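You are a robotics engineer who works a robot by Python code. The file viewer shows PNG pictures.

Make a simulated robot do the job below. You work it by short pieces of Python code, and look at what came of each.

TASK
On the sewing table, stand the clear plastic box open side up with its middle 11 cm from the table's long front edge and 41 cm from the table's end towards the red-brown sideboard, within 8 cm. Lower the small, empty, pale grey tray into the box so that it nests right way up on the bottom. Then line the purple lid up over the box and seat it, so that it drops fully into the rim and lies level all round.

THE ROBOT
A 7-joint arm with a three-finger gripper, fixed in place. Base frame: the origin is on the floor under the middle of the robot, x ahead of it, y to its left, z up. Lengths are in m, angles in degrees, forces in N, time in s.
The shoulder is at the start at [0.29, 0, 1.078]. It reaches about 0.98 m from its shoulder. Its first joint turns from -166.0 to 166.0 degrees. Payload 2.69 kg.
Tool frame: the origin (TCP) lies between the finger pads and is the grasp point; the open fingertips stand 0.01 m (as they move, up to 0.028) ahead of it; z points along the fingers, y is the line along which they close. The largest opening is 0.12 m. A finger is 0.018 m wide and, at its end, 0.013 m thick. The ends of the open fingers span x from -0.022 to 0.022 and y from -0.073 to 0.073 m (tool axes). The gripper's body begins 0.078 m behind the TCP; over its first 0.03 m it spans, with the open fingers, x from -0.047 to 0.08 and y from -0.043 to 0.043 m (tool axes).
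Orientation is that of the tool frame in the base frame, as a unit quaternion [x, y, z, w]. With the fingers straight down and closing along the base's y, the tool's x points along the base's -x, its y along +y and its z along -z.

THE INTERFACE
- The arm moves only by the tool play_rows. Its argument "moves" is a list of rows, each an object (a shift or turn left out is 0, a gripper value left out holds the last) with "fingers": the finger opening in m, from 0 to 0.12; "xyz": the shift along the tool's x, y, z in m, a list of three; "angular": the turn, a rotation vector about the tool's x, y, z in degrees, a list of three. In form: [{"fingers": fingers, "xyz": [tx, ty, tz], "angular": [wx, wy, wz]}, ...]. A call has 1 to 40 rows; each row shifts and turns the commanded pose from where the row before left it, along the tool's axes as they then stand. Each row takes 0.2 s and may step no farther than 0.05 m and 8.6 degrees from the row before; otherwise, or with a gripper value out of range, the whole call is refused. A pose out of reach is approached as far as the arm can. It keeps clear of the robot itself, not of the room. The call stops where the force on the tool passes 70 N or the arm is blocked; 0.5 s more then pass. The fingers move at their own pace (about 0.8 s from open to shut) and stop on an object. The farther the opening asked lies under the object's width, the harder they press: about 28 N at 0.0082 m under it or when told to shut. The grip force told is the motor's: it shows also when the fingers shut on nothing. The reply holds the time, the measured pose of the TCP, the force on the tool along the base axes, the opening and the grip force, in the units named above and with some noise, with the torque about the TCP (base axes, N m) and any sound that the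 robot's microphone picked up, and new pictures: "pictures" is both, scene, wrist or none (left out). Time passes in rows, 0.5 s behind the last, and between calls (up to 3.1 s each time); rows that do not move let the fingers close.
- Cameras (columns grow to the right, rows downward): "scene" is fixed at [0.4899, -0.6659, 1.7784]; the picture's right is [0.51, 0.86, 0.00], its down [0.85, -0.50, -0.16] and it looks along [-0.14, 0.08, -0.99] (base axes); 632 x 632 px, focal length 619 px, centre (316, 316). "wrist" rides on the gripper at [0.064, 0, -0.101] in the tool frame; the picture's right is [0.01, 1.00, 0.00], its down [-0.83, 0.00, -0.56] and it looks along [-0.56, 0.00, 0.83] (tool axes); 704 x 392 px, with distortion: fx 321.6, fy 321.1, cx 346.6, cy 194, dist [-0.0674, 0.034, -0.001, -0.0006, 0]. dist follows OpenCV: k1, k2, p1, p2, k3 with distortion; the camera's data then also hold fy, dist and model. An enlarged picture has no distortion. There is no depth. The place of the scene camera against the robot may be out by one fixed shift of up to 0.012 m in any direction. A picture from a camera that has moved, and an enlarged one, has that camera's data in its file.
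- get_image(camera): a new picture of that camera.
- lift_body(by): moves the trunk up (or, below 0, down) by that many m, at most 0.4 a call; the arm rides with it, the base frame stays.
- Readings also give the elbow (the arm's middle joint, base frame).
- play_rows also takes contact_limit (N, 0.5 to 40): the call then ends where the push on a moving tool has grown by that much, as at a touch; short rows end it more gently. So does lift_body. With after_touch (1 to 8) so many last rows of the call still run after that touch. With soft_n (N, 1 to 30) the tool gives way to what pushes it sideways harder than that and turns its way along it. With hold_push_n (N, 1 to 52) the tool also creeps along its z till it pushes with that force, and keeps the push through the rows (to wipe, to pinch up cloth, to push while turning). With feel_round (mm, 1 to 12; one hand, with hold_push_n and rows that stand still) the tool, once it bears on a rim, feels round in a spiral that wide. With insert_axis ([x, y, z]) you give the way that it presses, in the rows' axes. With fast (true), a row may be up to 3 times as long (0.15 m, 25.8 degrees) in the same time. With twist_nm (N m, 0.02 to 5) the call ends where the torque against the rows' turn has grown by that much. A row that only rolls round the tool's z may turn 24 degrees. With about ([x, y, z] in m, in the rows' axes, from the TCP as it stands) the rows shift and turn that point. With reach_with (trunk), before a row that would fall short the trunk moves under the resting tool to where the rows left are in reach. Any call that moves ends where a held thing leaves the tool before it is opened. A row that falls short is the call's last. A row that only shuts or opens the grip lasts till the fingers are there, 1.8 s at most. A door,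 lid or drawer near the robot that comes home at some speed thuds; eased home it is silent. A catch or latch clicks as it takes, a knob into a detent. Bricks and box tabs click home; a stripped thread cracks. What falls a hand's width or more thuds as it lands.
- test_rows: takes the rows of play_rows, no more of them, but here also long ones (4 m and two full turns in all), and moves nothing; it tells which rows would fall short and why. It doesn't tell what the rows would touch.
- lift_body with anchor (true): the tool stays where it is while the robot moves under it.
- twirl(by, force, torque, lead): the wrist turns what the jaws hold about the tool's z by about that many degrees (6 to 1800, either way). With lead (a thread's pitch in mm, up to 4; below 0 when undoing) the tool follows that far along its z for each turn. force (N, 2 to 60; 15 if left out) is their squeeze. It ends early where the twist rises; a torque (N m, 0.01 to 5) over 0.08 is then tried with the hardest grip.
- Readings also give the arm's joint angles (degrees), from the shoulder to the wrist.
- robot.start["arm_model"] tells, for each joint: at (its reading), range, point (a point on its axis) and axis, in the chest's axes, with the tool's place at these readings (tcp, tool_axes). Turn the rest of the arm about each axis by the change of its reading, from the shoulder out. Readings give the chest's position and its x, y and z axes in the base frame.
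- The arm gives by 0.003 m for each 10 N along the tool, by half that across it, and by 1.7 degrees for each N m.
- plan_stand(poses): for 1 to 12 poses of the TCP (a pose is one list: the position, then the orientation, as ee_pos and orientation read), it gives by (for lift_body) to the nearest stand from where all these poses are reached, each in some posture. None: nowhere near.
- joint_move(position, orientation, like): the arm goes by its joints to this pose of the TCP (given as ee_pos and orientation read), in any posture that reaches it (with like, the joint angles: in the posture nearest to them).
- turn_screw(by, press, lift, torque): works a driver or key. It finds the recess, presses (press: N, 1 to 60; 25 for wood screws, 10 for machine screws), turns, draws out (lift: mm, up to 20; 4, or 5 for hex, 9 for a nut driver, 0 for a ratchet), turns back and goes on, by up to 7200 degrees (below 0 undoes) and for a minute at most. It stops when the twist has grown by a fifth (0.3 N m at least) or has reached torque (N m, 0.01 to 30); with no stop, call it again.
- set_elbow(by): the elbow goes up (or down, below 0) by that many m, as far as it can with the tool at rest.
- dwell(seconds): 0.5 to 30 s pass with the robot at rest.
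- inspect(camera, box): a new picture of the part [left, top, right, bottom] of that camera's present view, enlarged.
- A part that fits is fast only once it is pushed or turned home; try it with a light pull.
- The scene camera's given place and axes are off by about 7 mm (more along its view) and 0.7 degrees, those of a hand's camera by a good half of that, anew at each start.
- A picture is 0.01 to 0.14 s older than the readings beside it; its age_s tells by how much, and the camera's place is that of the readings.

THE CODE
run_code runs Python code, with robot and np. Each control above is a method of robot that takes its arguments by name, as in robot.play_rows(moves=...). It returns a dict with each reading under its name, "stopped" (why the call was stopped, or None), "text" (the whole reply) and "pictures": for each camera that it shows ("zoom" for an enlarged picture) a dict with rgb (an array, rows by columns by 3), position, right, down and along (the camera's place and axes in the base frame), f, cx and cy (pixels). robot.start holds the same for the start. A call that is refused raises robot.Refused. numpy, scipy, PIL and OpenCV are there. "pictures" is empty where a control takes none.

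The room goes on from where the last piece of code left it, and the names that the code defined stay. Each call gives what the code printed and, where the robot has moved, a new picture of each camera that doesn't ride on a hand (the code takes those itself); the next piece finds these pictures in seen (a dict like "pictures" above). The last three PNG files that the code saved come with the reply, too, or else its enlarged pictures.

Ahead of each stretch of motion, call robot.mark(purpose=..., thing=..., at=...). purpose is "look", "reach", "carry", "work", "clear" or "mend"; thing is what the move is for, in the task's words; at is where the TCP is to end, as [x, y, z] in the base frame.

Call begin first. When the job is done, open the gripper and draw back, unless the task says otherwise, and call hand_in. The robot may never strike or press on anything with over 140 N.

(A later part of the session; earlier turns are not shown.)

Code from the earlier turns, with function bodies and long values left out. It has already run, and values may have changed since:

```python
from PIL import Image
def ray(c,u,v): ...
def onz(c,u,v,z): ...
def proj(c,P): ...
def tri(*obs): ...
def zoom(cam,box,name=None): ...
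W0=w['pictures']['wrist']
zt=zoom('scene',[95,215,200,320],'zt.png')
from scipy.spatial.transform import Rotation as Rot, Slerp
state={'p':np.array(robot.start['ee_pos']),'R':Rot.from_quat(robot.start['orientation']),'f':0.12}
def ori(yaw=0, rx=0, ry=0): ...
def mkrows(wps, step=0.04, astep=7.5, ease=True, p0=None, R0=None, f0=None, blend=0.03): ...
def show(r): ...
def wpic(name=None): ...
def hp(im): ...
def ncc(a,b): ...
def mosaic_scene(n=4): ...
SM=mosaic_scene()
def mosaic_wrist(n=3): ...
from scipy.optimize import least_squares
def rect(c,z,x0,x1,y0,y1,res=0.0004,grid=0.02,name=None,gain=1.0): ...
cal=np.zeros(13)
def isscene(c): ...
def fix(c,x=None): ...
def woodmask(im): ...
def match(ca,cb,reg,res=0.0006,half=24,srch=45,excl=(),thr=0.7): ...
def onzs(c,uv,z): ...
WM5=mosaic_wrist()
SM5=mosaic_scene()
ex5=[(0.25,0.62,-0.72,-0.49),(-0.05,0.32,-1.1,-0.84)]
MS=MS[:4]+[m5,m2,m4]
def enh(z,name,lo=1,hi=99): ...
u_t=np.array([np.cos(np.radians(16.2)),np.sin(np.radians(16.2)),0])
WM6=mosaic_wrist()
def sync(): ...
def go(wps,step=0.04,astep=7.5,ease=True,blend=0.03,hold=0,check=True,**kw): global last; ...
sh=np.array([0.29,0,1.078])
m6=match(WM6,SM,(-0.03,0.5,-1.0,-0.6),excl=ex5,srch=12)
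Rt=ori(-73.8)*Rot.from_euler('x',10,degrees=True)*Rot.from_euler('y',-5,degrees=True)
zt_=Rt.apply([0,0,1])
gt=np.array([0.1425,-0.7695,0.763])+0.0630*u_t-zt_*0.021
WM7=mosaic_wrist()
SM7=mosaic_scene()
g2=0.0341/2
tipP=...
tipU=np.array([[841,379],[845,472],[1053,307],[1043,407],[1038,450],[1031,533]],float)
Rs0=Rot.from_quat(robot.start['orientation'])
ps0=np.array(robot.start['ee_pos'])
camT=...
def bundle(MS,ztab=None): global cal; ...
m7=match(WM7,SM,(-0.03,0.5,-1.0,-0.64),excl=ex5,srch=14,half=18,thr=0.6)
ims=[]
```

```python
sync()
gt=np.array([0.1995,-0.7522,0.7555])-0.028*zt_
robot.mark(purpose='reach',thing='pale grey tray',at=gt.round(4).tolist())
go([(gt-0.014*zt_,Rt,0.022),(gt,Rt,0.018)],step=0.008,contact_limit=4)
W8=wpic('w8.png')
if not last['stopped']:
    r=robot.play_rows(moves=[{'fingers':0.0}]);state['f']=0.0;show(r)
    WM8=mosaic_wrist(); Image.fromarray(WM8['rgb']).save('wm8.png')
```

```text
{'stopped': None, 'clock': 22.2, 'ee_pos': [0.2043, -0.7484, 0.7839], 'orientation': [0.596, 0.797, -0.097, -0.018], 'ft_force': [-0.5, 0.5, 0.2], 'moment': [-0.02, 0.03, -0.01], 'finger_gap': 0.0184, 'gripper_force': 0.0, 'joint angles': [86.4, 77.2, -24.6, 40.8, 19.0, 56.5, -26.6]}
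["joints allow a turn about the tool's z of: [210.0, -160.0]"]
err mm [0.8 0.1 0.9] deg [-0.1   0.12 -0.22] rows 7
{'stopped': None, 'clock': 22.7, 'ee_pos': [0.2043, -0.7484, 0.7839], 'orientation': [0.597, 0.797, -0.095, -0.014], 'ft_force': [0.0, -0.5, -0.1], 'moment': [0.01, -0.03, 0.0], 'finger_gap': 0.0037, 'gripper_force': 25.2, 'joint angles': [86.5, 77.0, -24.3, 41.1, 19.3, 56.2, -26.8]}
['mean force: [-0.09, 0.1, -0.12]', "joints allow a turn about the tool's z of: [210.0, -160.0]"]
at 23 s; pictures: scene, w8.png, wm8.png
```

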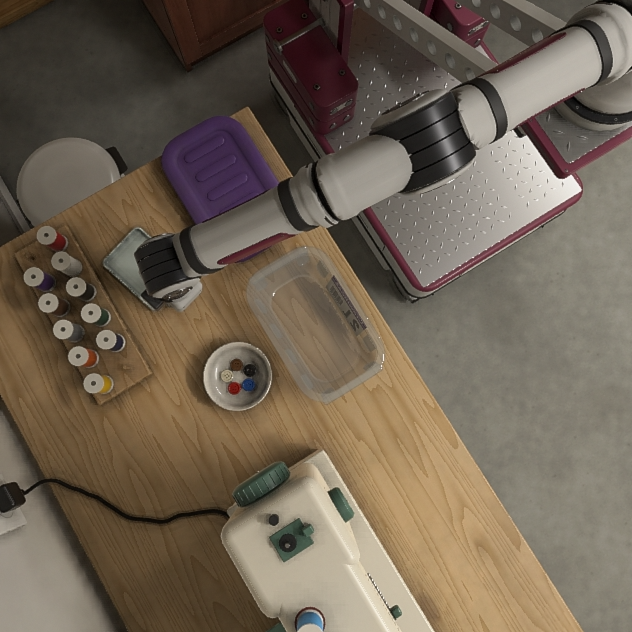

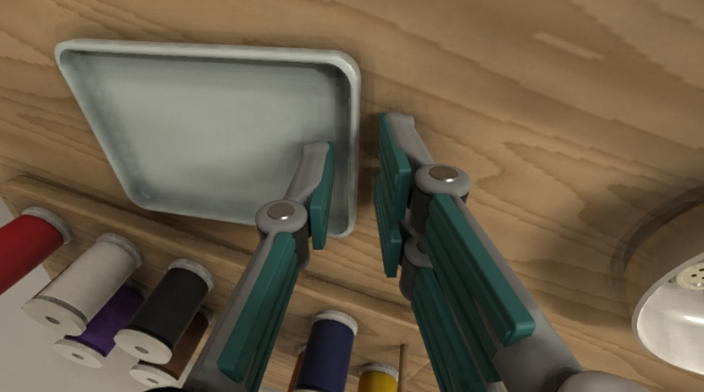

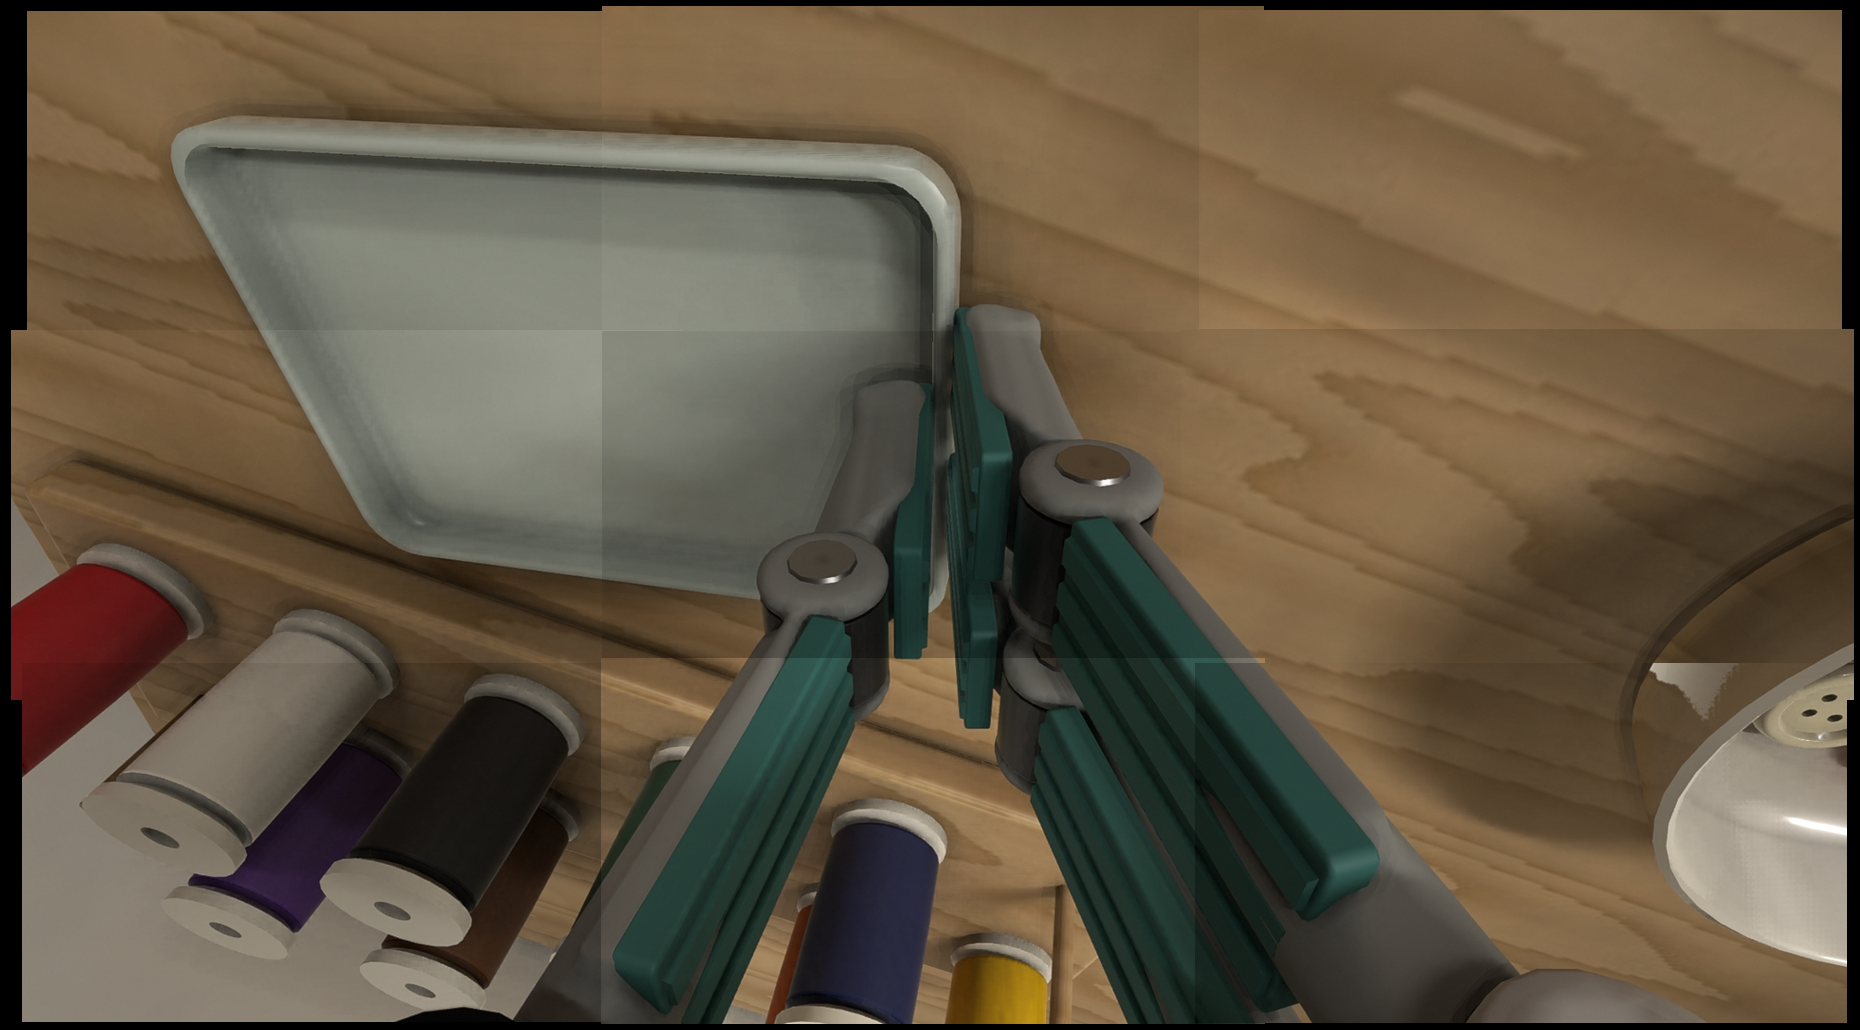

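```python
rect(fix(SM5),0.821,0.22,0.54,-0.68,-0.47,res=0.0004,grid=0.01,name='r1.png',gain=1.2)
Rp=Rot.from_euler('z',-16.2,degrees=True)*Rt
pt=np.array([0.378-0.012+0.066,-0.5785+0.002,0.786])
robot.mark(purpose='carry',thing='pale grey tray',at=pt.round(4).tolist())
go([(gt+[0.002,0.002,0.05],Rt,None),((0.235,-0.71,0.90),Rot.from_euler('z',-3,degrees=True)*Rt,None),(pt+[-0.02,-0.012,0.122],Rp,None),(pt+[0,0,0.10],Rp,None)],step=0.032)
WM9=mosaic_wrist(); Image.fromarray(WM9['rgb']).save('wm9.png')
SM9=mosaic_scene()
Image.fromarray(np.vstack([np.hstack([rect(fix(c),z,0.24,0.52,-0.67,-0.48,res=0.0004,grid=0.01,gain=1.2) for c in (WM9,SM9)]) for z in (0.821,0.865)])).save('cmp.png')
```

```text
{'stopped': None, 'clock': 25.9, 'ee_pos': [0.4337, -0.577, 0.885], 'orientation': [0.701, 0.706, -0.096, -0.03], 'ft_force': [-0.4, -0.4, -0.9], 'moment': [0.0, -0.05, 0.0], 'finger_gap': 0.0037, 'gripper_force': 25.2, 'joint angles': [49.5, 50.0, -34.6, 88.5, 20.1, 46.5, 2.8]}
["joints allow a turn about the tool's z of: [200.0, -230.0]"]
err mm [ 1.7 -0.5 -1. ] deg [-0.37  0.23 -0.01] rows 14
2477.4 632.0 632.0 1264.0 1264.0
at 26 s; pictures: scene, r1.png, wm9.png, cmp.png
```

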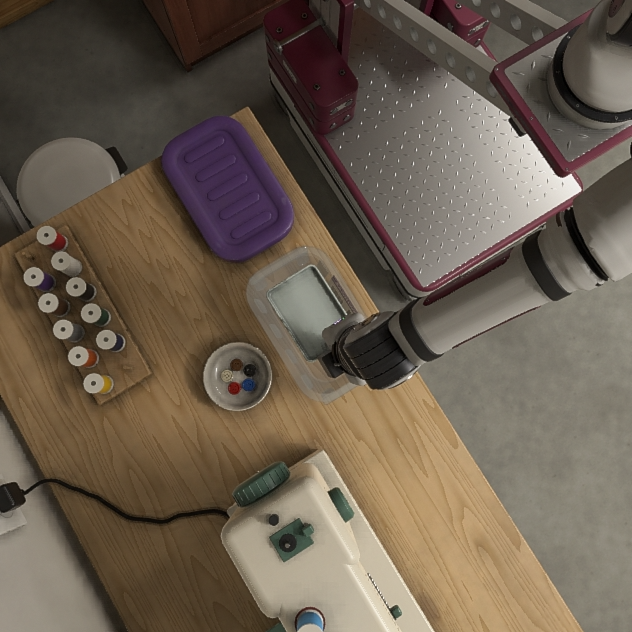

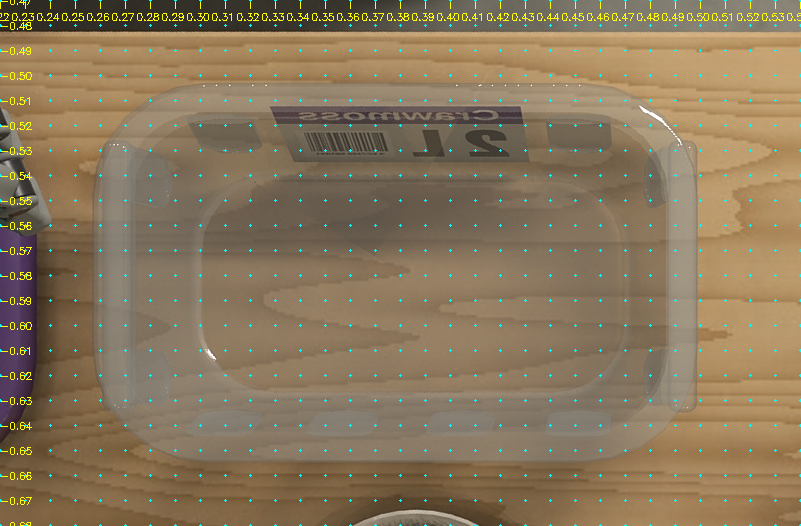

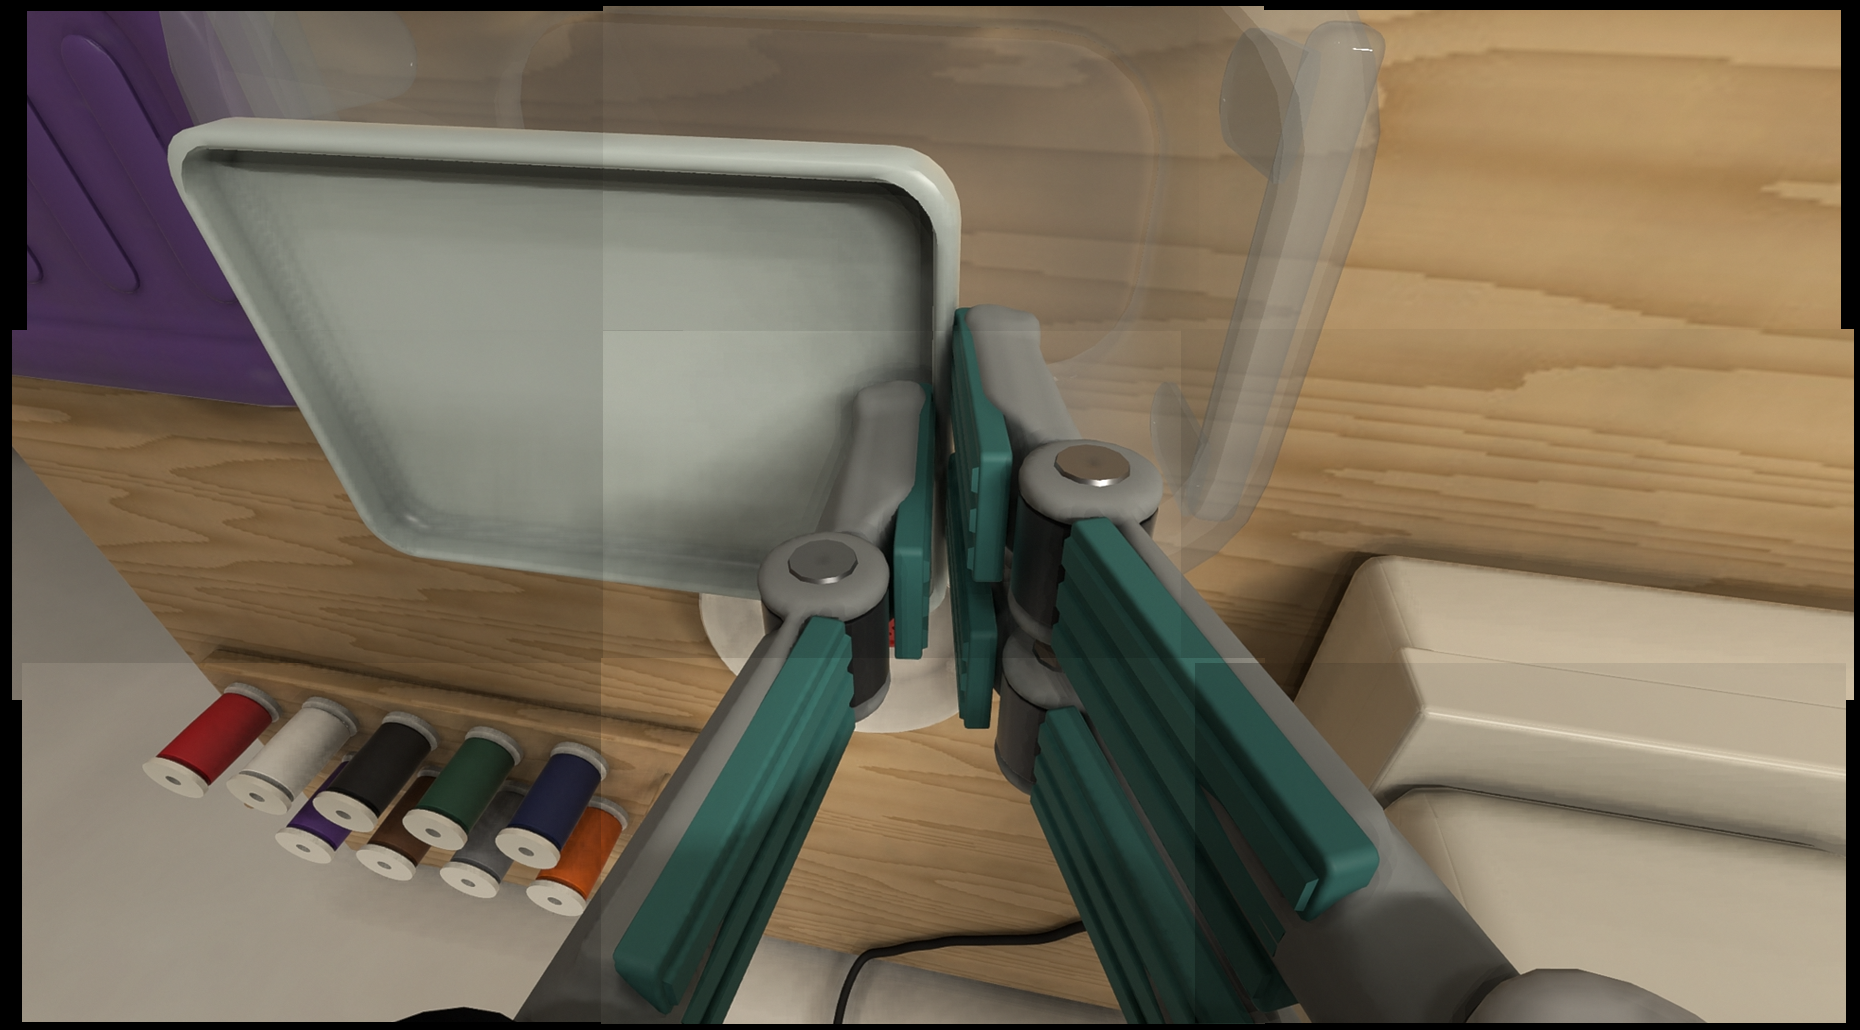

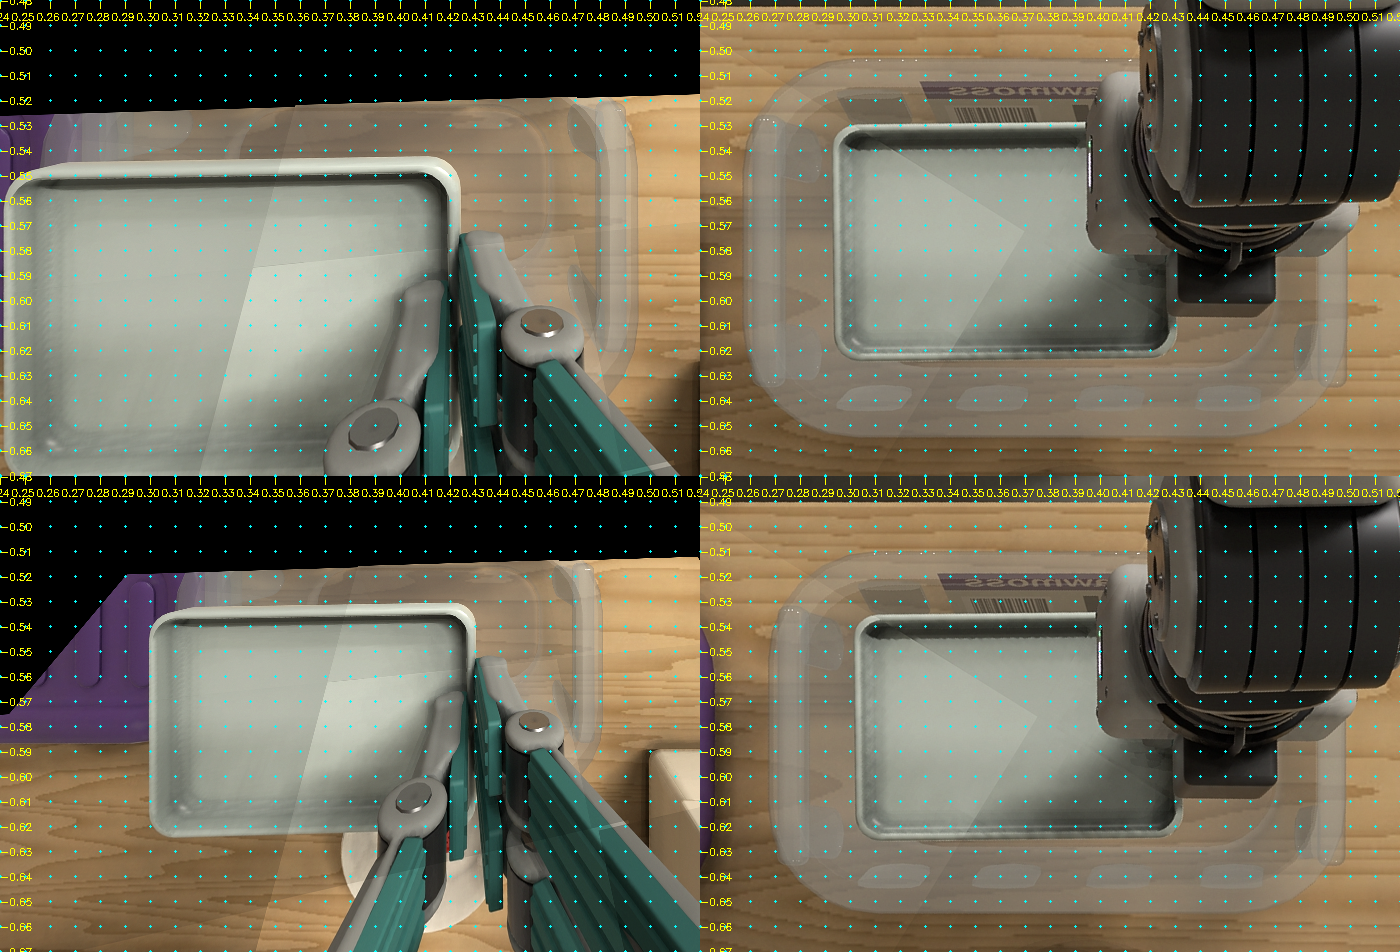

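```python
go([(pt+[-0.001,0.001,0.03],Rp,None)],step=0.025)
go([(pt+[-0.001,0.001,-0.007],Rp,None)],step=0.006,contact_limit=2.5)
WM10=mosaic_wrist(); Image.fromarray(WM10['rgb']).save('wm10.png')
zz=zoom('scene',[235,235,405,405],'zz.png')
```

```text
{'stopped': None, 'clock': 27.4, 'ee_pos': [0.4314, -0.5755, 0.8178], 'orientation': [0.702, 0.706, -0.094, -0.028], 'ft_force': [0.1, 0.3, -0.7], 'moment': [0.0, 0.0, -0.03], 'finger_gap': 0.0037, 'gripper_force': 25.3, 'joint angles': [51.8, 55.9, -31.2, 88.9, 22.7, 39.8, 2.0]}
["joints allow a turn about the tool's z of: [200.0, -230.0]"]
err mm [0.4 0.  1.8] deg [-0.37 -0.1  -0.08] rows 5
{'stopped': "stopped in row 8: the force on the tool changed by as much as was asked; the commanded pose now lies on the row's line, as far along as the tool got", 'clock': 29.5, 'ee_pos': [0.432, -0.5771, 0.7873], 'orientation': [0.701, 0.707, -0.094, -0.028], 'ft_force': [-0.7, -0.6, 1.3], 'moment': [0.02, -0.02, 0.06], 'finger_gap': 0.0031, 'gripper_force': 25.7, 'joint angles': [52.7, 59.0, -29.8, 88.0, 23.5, 37.5, 1.9]}
["joints allow a turn about the tool's z of: [200.0, -230.0]", "stopped in row 8: the force on the tool changed by as much as was asked; the commanded pose now lies on the row's line, as far along as the tool got"]
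err mm [ 1.  -1.6  8.3] deg [-0.36 -0.09  0.09] rows 8
at 29 s; pictures: scene, wm10.png, zz.png
```

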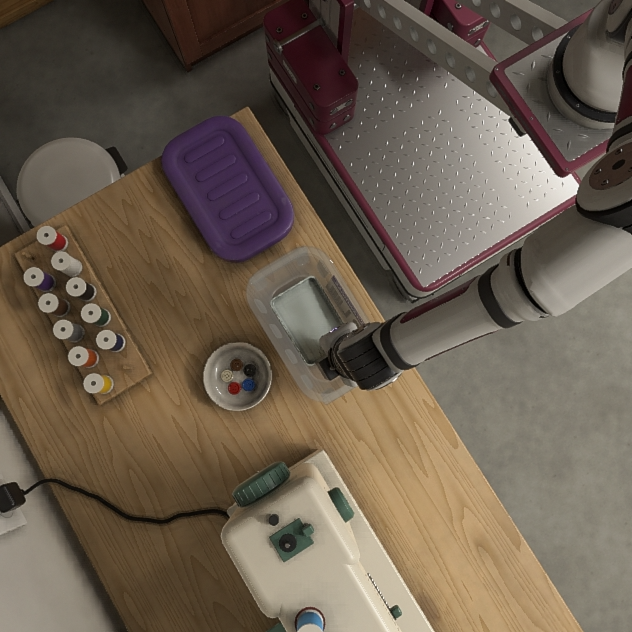

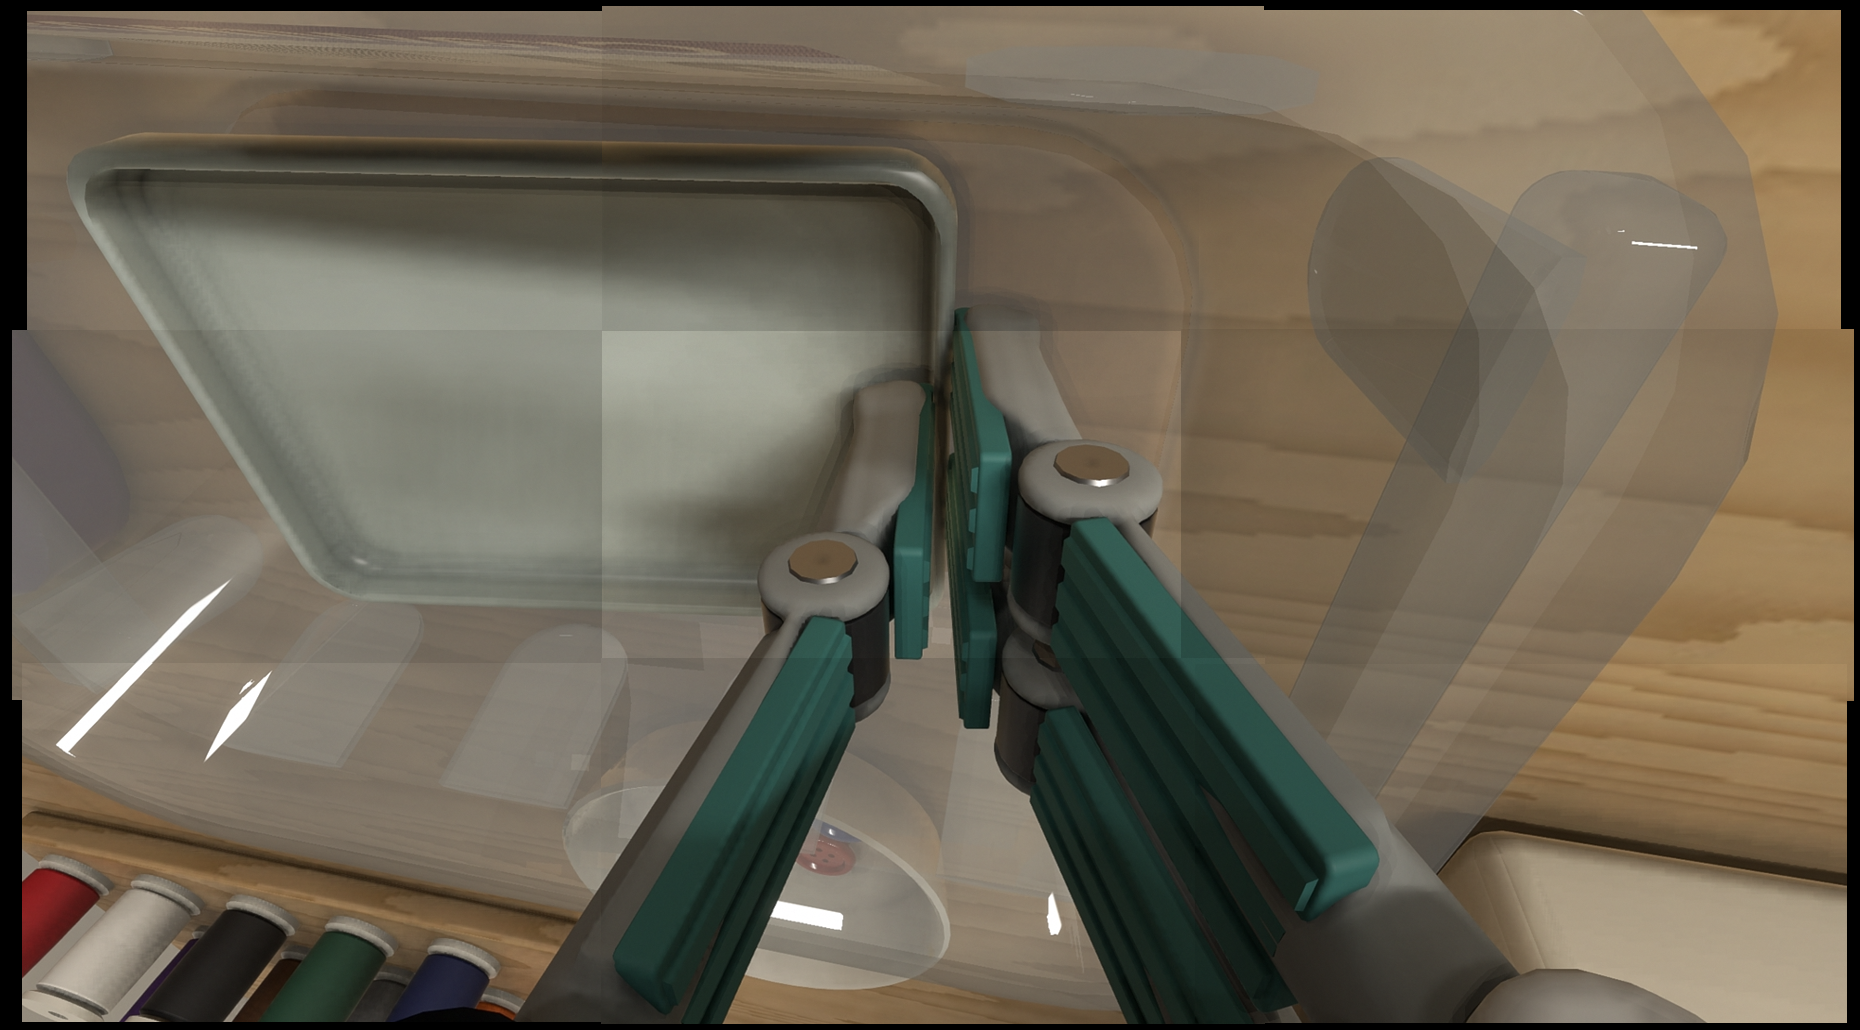

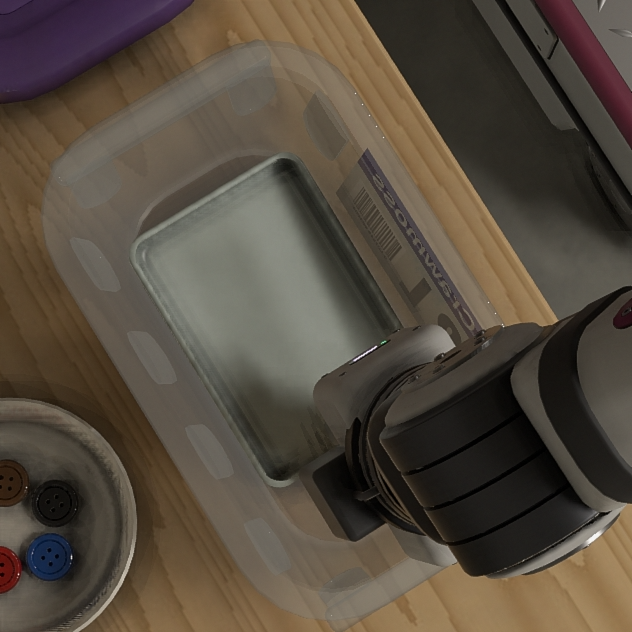

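```python
SM10=mosaic_scene()
Image.fromarray(np.vstack([np.hstack([rect(fix(c),z,0.26,0.48,-0.65,-0.51,res=0.0003,grid=0.01,gain=1.3) for c in (WM10,SM10)]) for z in (0.767,0.775,0.783)])).save('cmp.png')
```

```text
2477.4 632.0 632.0 1264.0 1264.0
at 29 s; pictures: cmp.png
```

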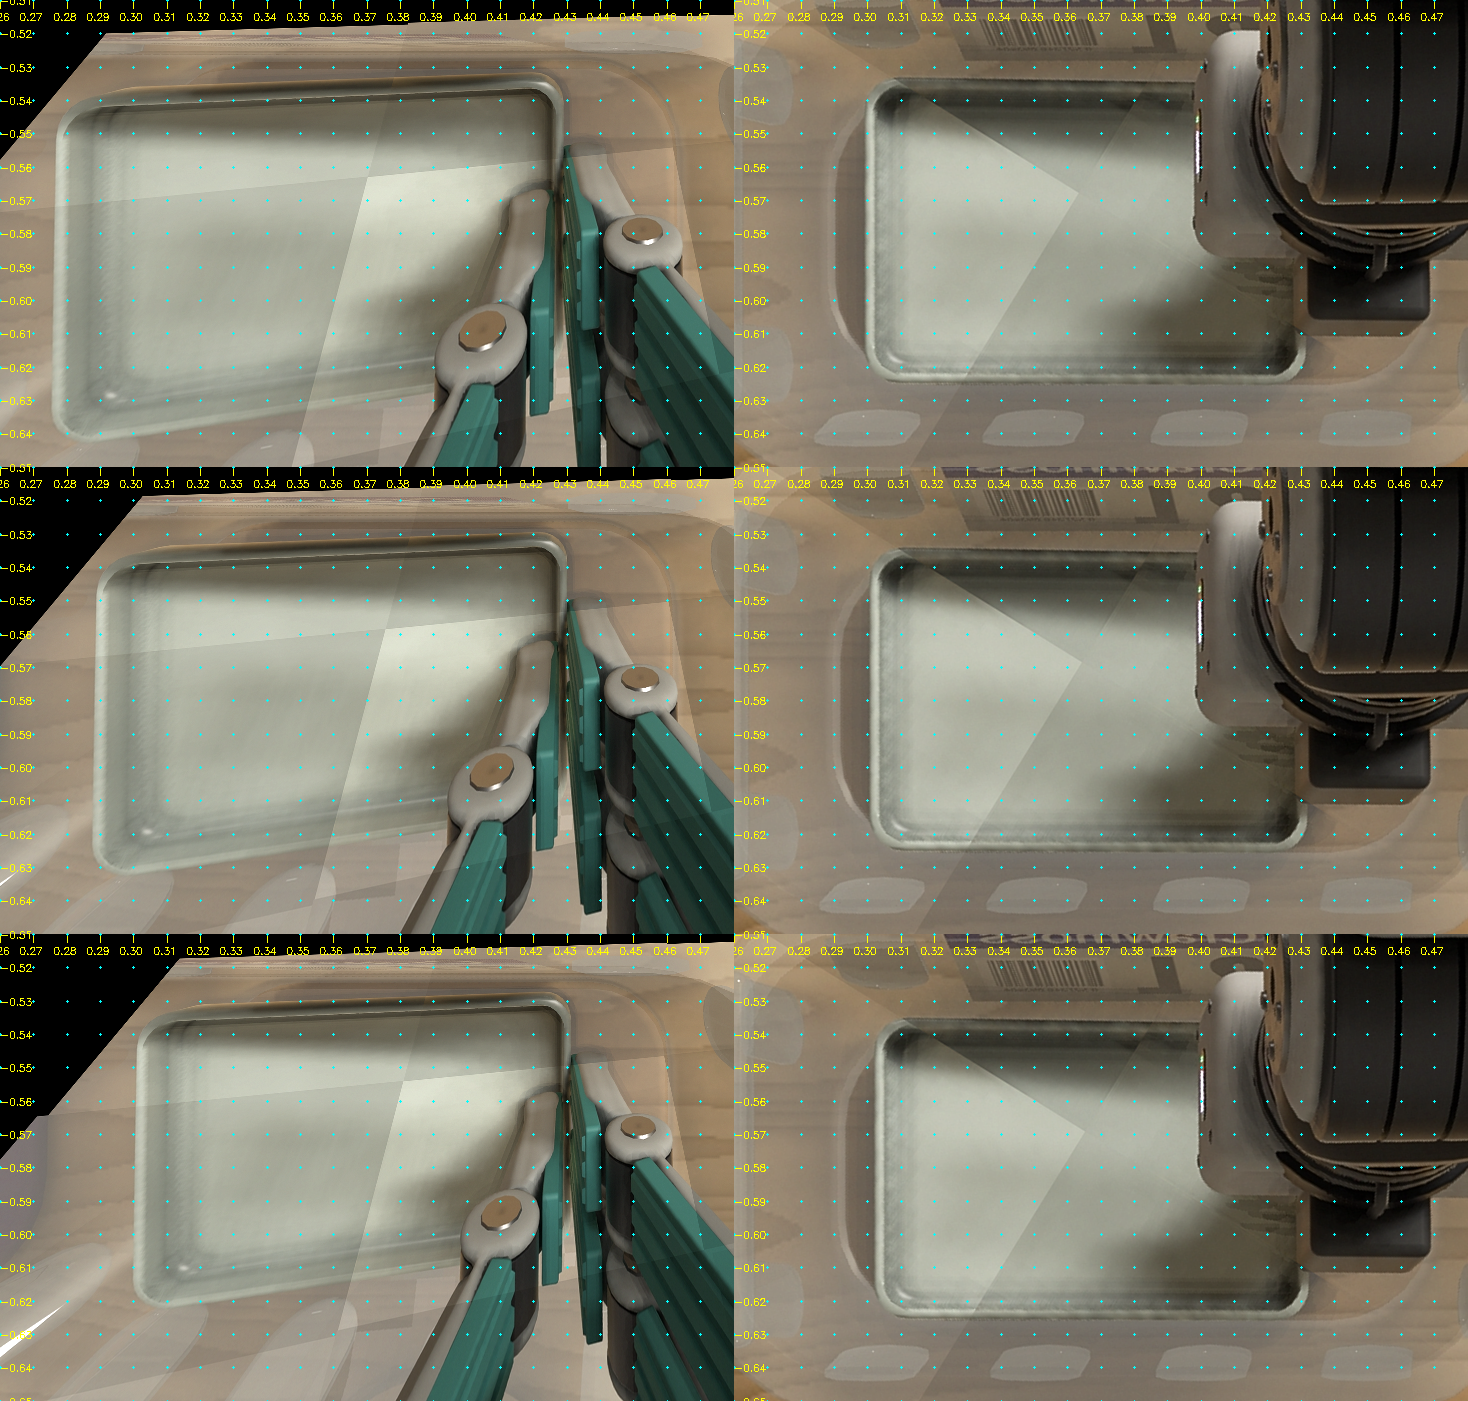

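```python
tip=state['p']+state['R'].apply([0,0,0.022])
Rl=Rot.from_euler('y',-6,degrees=True)*state['R']
print(Rl.apply([0,0,1]),state['R'].apply([0,0,1]))
tip2=tip+[0.0110,0.0010,0]
p2=tip2-Rl.apply([0,0,0.022])
robot.mark(purpose='mend',thing='pale grey tray',at=p2.round(4).tolist())
go([(tip+[0.007,0.001,0.004]-state['R'].apply([0,0,0.022]),None,None),(p2+[0,0,0.003],Rl,None)],step=0.005,astep=2,blend=0.003)
go([(p2+[0,0,-0.005],Rl,None)],step=0.003,contact_limit=2.5)
WM11=mosaic_wrist(); Image.fromarray(WM11['rgb']).save('wm11.png')
SM11=mosaic_scene()
Image.fromarray(np.vstack([np.hstack([rect(fix(c),z,0.26,0.48,-0.65,-0.51,res=0.0003,grid=0.01,gain=1.3) for c in (WM11,SM11)]) for z in (0.767,0.772)])).save('cmp.png')
```

```text
[-0.06777392 -0.09357859 -0.99330244] [-0.17123103 -0.09357859 -0.98077672]
{'stopped': None, 'clock': 31.4, 'ee_pos': [0.4416, -0.5756, 0.7903], 'orientation': [0.705, 0.707, -0.057, 0.006], 'ft_force': [-0.5, 0.0, -0.5], 'moment': [0.01, -0.06, -0.04], 'finger_gap': 0.0031, 'gripper_force': 25.4, 'joint angles': [56.7, 56.5, -25.1, 89.6, 26.4, 35.9, -2.1]}
["joints allow a turn about the tool's z of: [200.0, -230.0]"]
err mm [ 0.9  0.5 -0.3] deg [ 0.26  0.23 -0.06] rows 7
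{'stopped': "stopped in row 4: the force on the tool changed by as much as was asked; the commanded pose now lies on the row's line, as far along as the tool got", 'clock': 32.7, 'ee_pos': [0.4407, -0.5764, 0.789], 'orientation': [0.705, 0.707, -0.058, 0.006], 'ft_force': [-0.5, -0.3, 0.1], 'moment': [-0.02, -0.04, -0.03], 'finger_gap': 0.0031, 'gripper_force': 24.9, 'joint angles': [56.8, 56.7, -25.0, 89.6, 26.5, 35.5, -2.2]}
["joints allow a turn about the tool's z of: [200.0, -230.0]", "stopped in row 4: the force on the tool changed by as much as was asked; the commanded pose now lies on the row's line, as far along as the tool got"]
err mm [-0.  -0.3  6.4] deg [ 0.18  0.31 -0.06] rows 5
2477.4 632.0 632.0 1264.0 1264.0
at 33 s; pictures: scene, wm11.png, cmp.png
```

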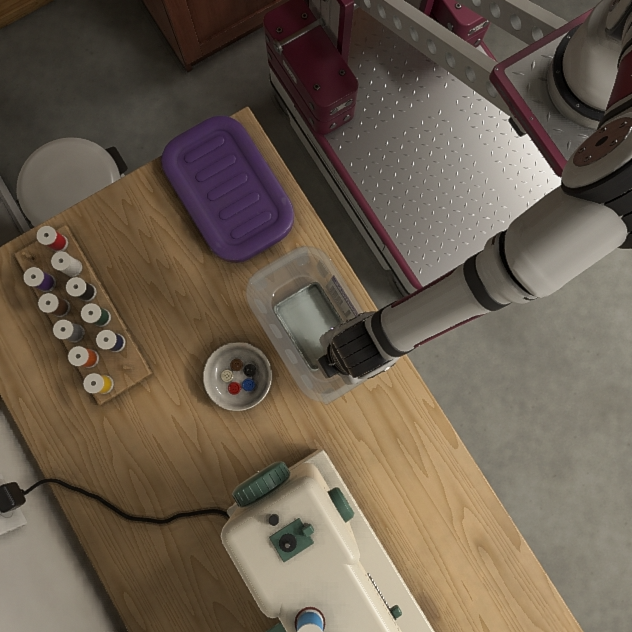

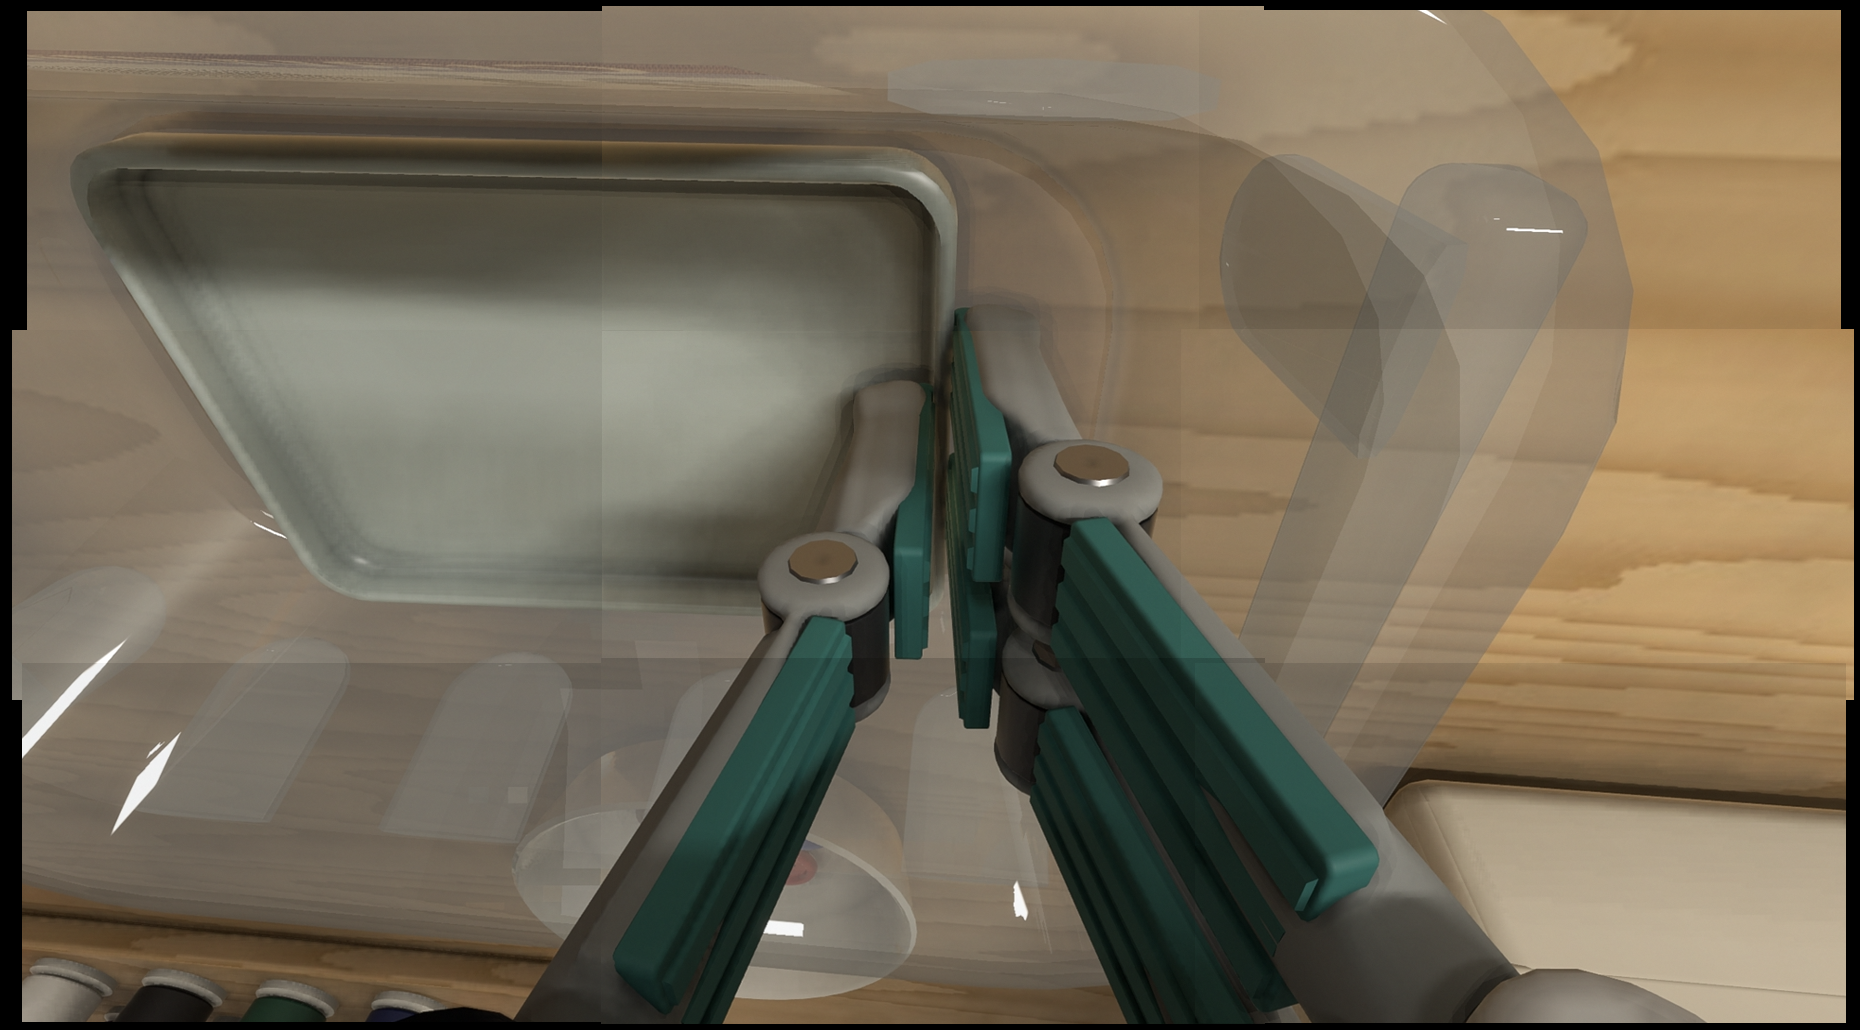

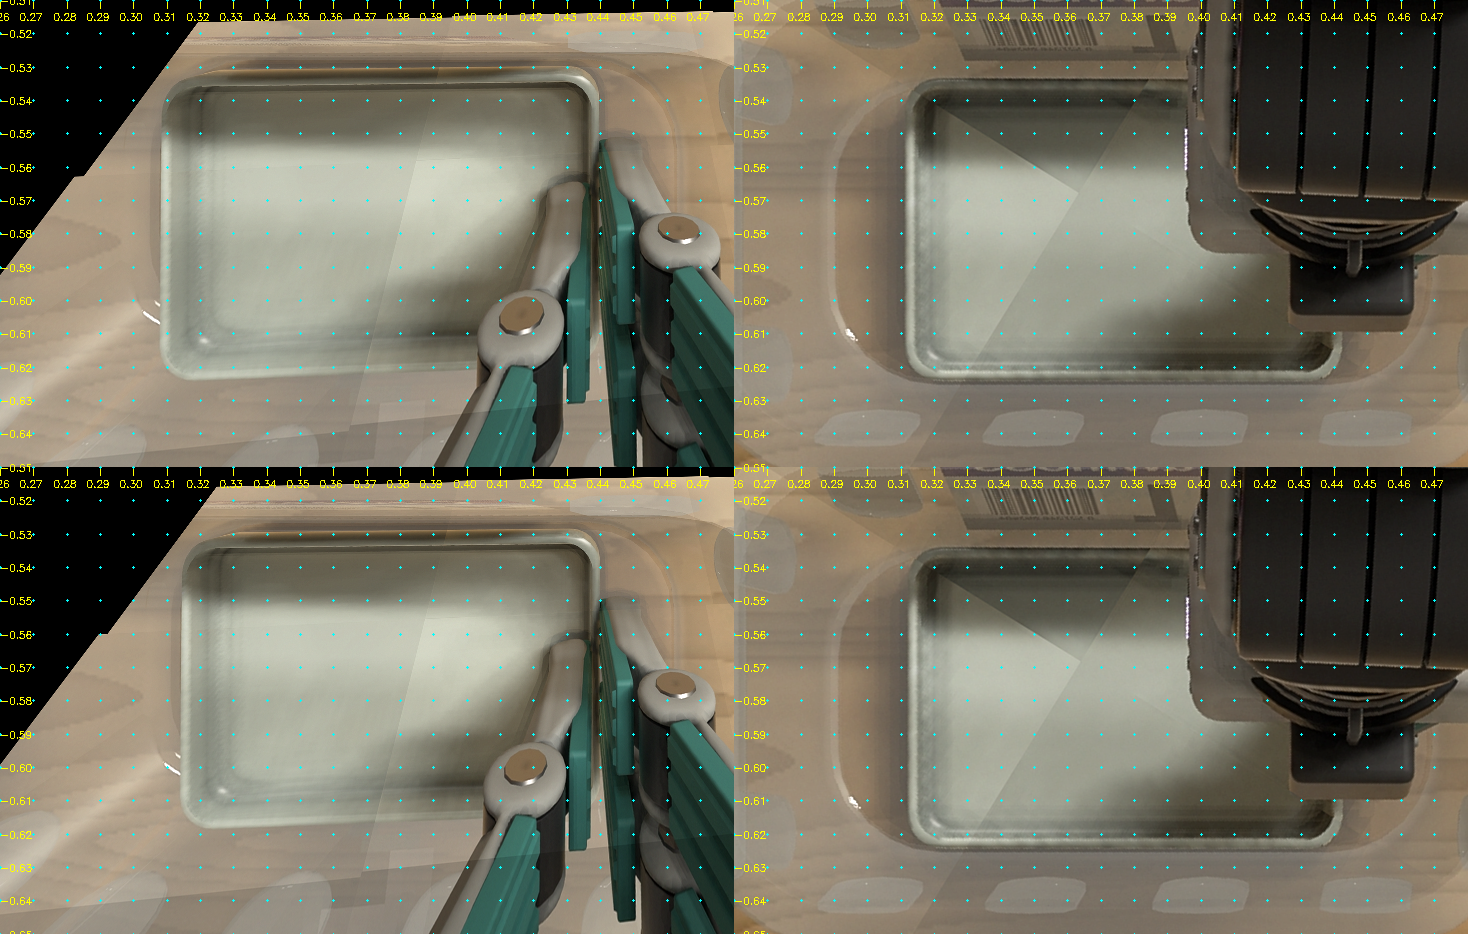

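```python
ims=[]
for z in (0.772,0.778):
    ims.append(np.hstack([rect(fix(c),z,-0.05,0.24,-0.68,-0.48,res=0.0005,gain=1.4) for c in (WM5,WM9,SM11)]))
Image.fromarray(np.vstack(ims)).save('cmp.png')
def longrows(wps,p0=None,R0=None):
    pp=state['p'] if p0 is None else p0;RR=state['R'] if R0 is None else R0;rows=[]
    for q,R,f in wps:
        q=np.array(q,float)
        rows.append({'fingers':f,'xyz':RR.inv().apply(q-pp).tolist(),'angular':(RR.inv()*R).as_rotvec(degrees=True).tolist()});pp=q;RR=R
    return rows
Rpush=ori(-90-7.2)
for pitch in (0,15,25,35):
    Rg=ori(0,-(90-pitch));zg_=Rg.apply([0,0,1])
    tipg=np.array([0.11,-0.455,0.762]);g=tipg-0.028*zg_;pl=g+[0.267,-0.063,0.06]
    wps=[((0.44,-0.576,0.88),state['R'],0.02),((0.07,-0.68,0.86),Rpush,0.09),((0.07,-0.69,0.778),Rpush,0.09),((0.09,-0.62,0.778),Rpush,0.09),((0.10,-0.6,0.88),Rpush,0.09),(g-0.04*zg_+[0,0,0.08],Rg,0.07),(g-0.04*zg_,Rg,0.07),(g,Rg,0.07),(g+[0,0,0.11],Rg,0.03),(pl+[0,0,0.05],Rg,0.03),(pl,Rg,0.03),(pl-0.05*zg_,Rg,0.03)]
    print(pitch,robot.test_rows(moves=longrows(wps))['text'])
    print('   ',robot.plan_stand(poses=[list(g-0.04*zg_)+list(Rg.as_quat()),list(g)+list(Rg.as_quat()),list(pl)+list(Rg.as_quat())])['text'])
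```

```text
0 every row is in reach
    by: 0.0
15 would fall short: row 6, 10, 11, 12 (row 6: joint 4 at its end (1 is at the shoulder); short by 0.048 m and 26.0 degrees; another posture of the arm reaches the last pose; with reach_with the robot looks for a place from which the rows are in reach)
    by: 0.0
25 would fall short: row 6, 7, 10, 11, 12 (row 6: joint 4 at its end (1 is at the shoulder); short by 0.038 m and 20.0 degrees; the last pose is in reach with the trunk moved by 0.05 m; with reach_with the robot looks for a place from which the rows are in reach)
    by: 0.0
35 would fall short: row 6, 10, 12 (row 6: joint 4 at its end (1 is at the shoulder); short by 0.017 m and 8.0 degrees; the last pose is in reach with the trunk moved by 0.05 m; with reach_with the robot looks for a place from which the rows are in reach)
    by: 0.0
at 33 s; pictures: scene, cmp.png
```

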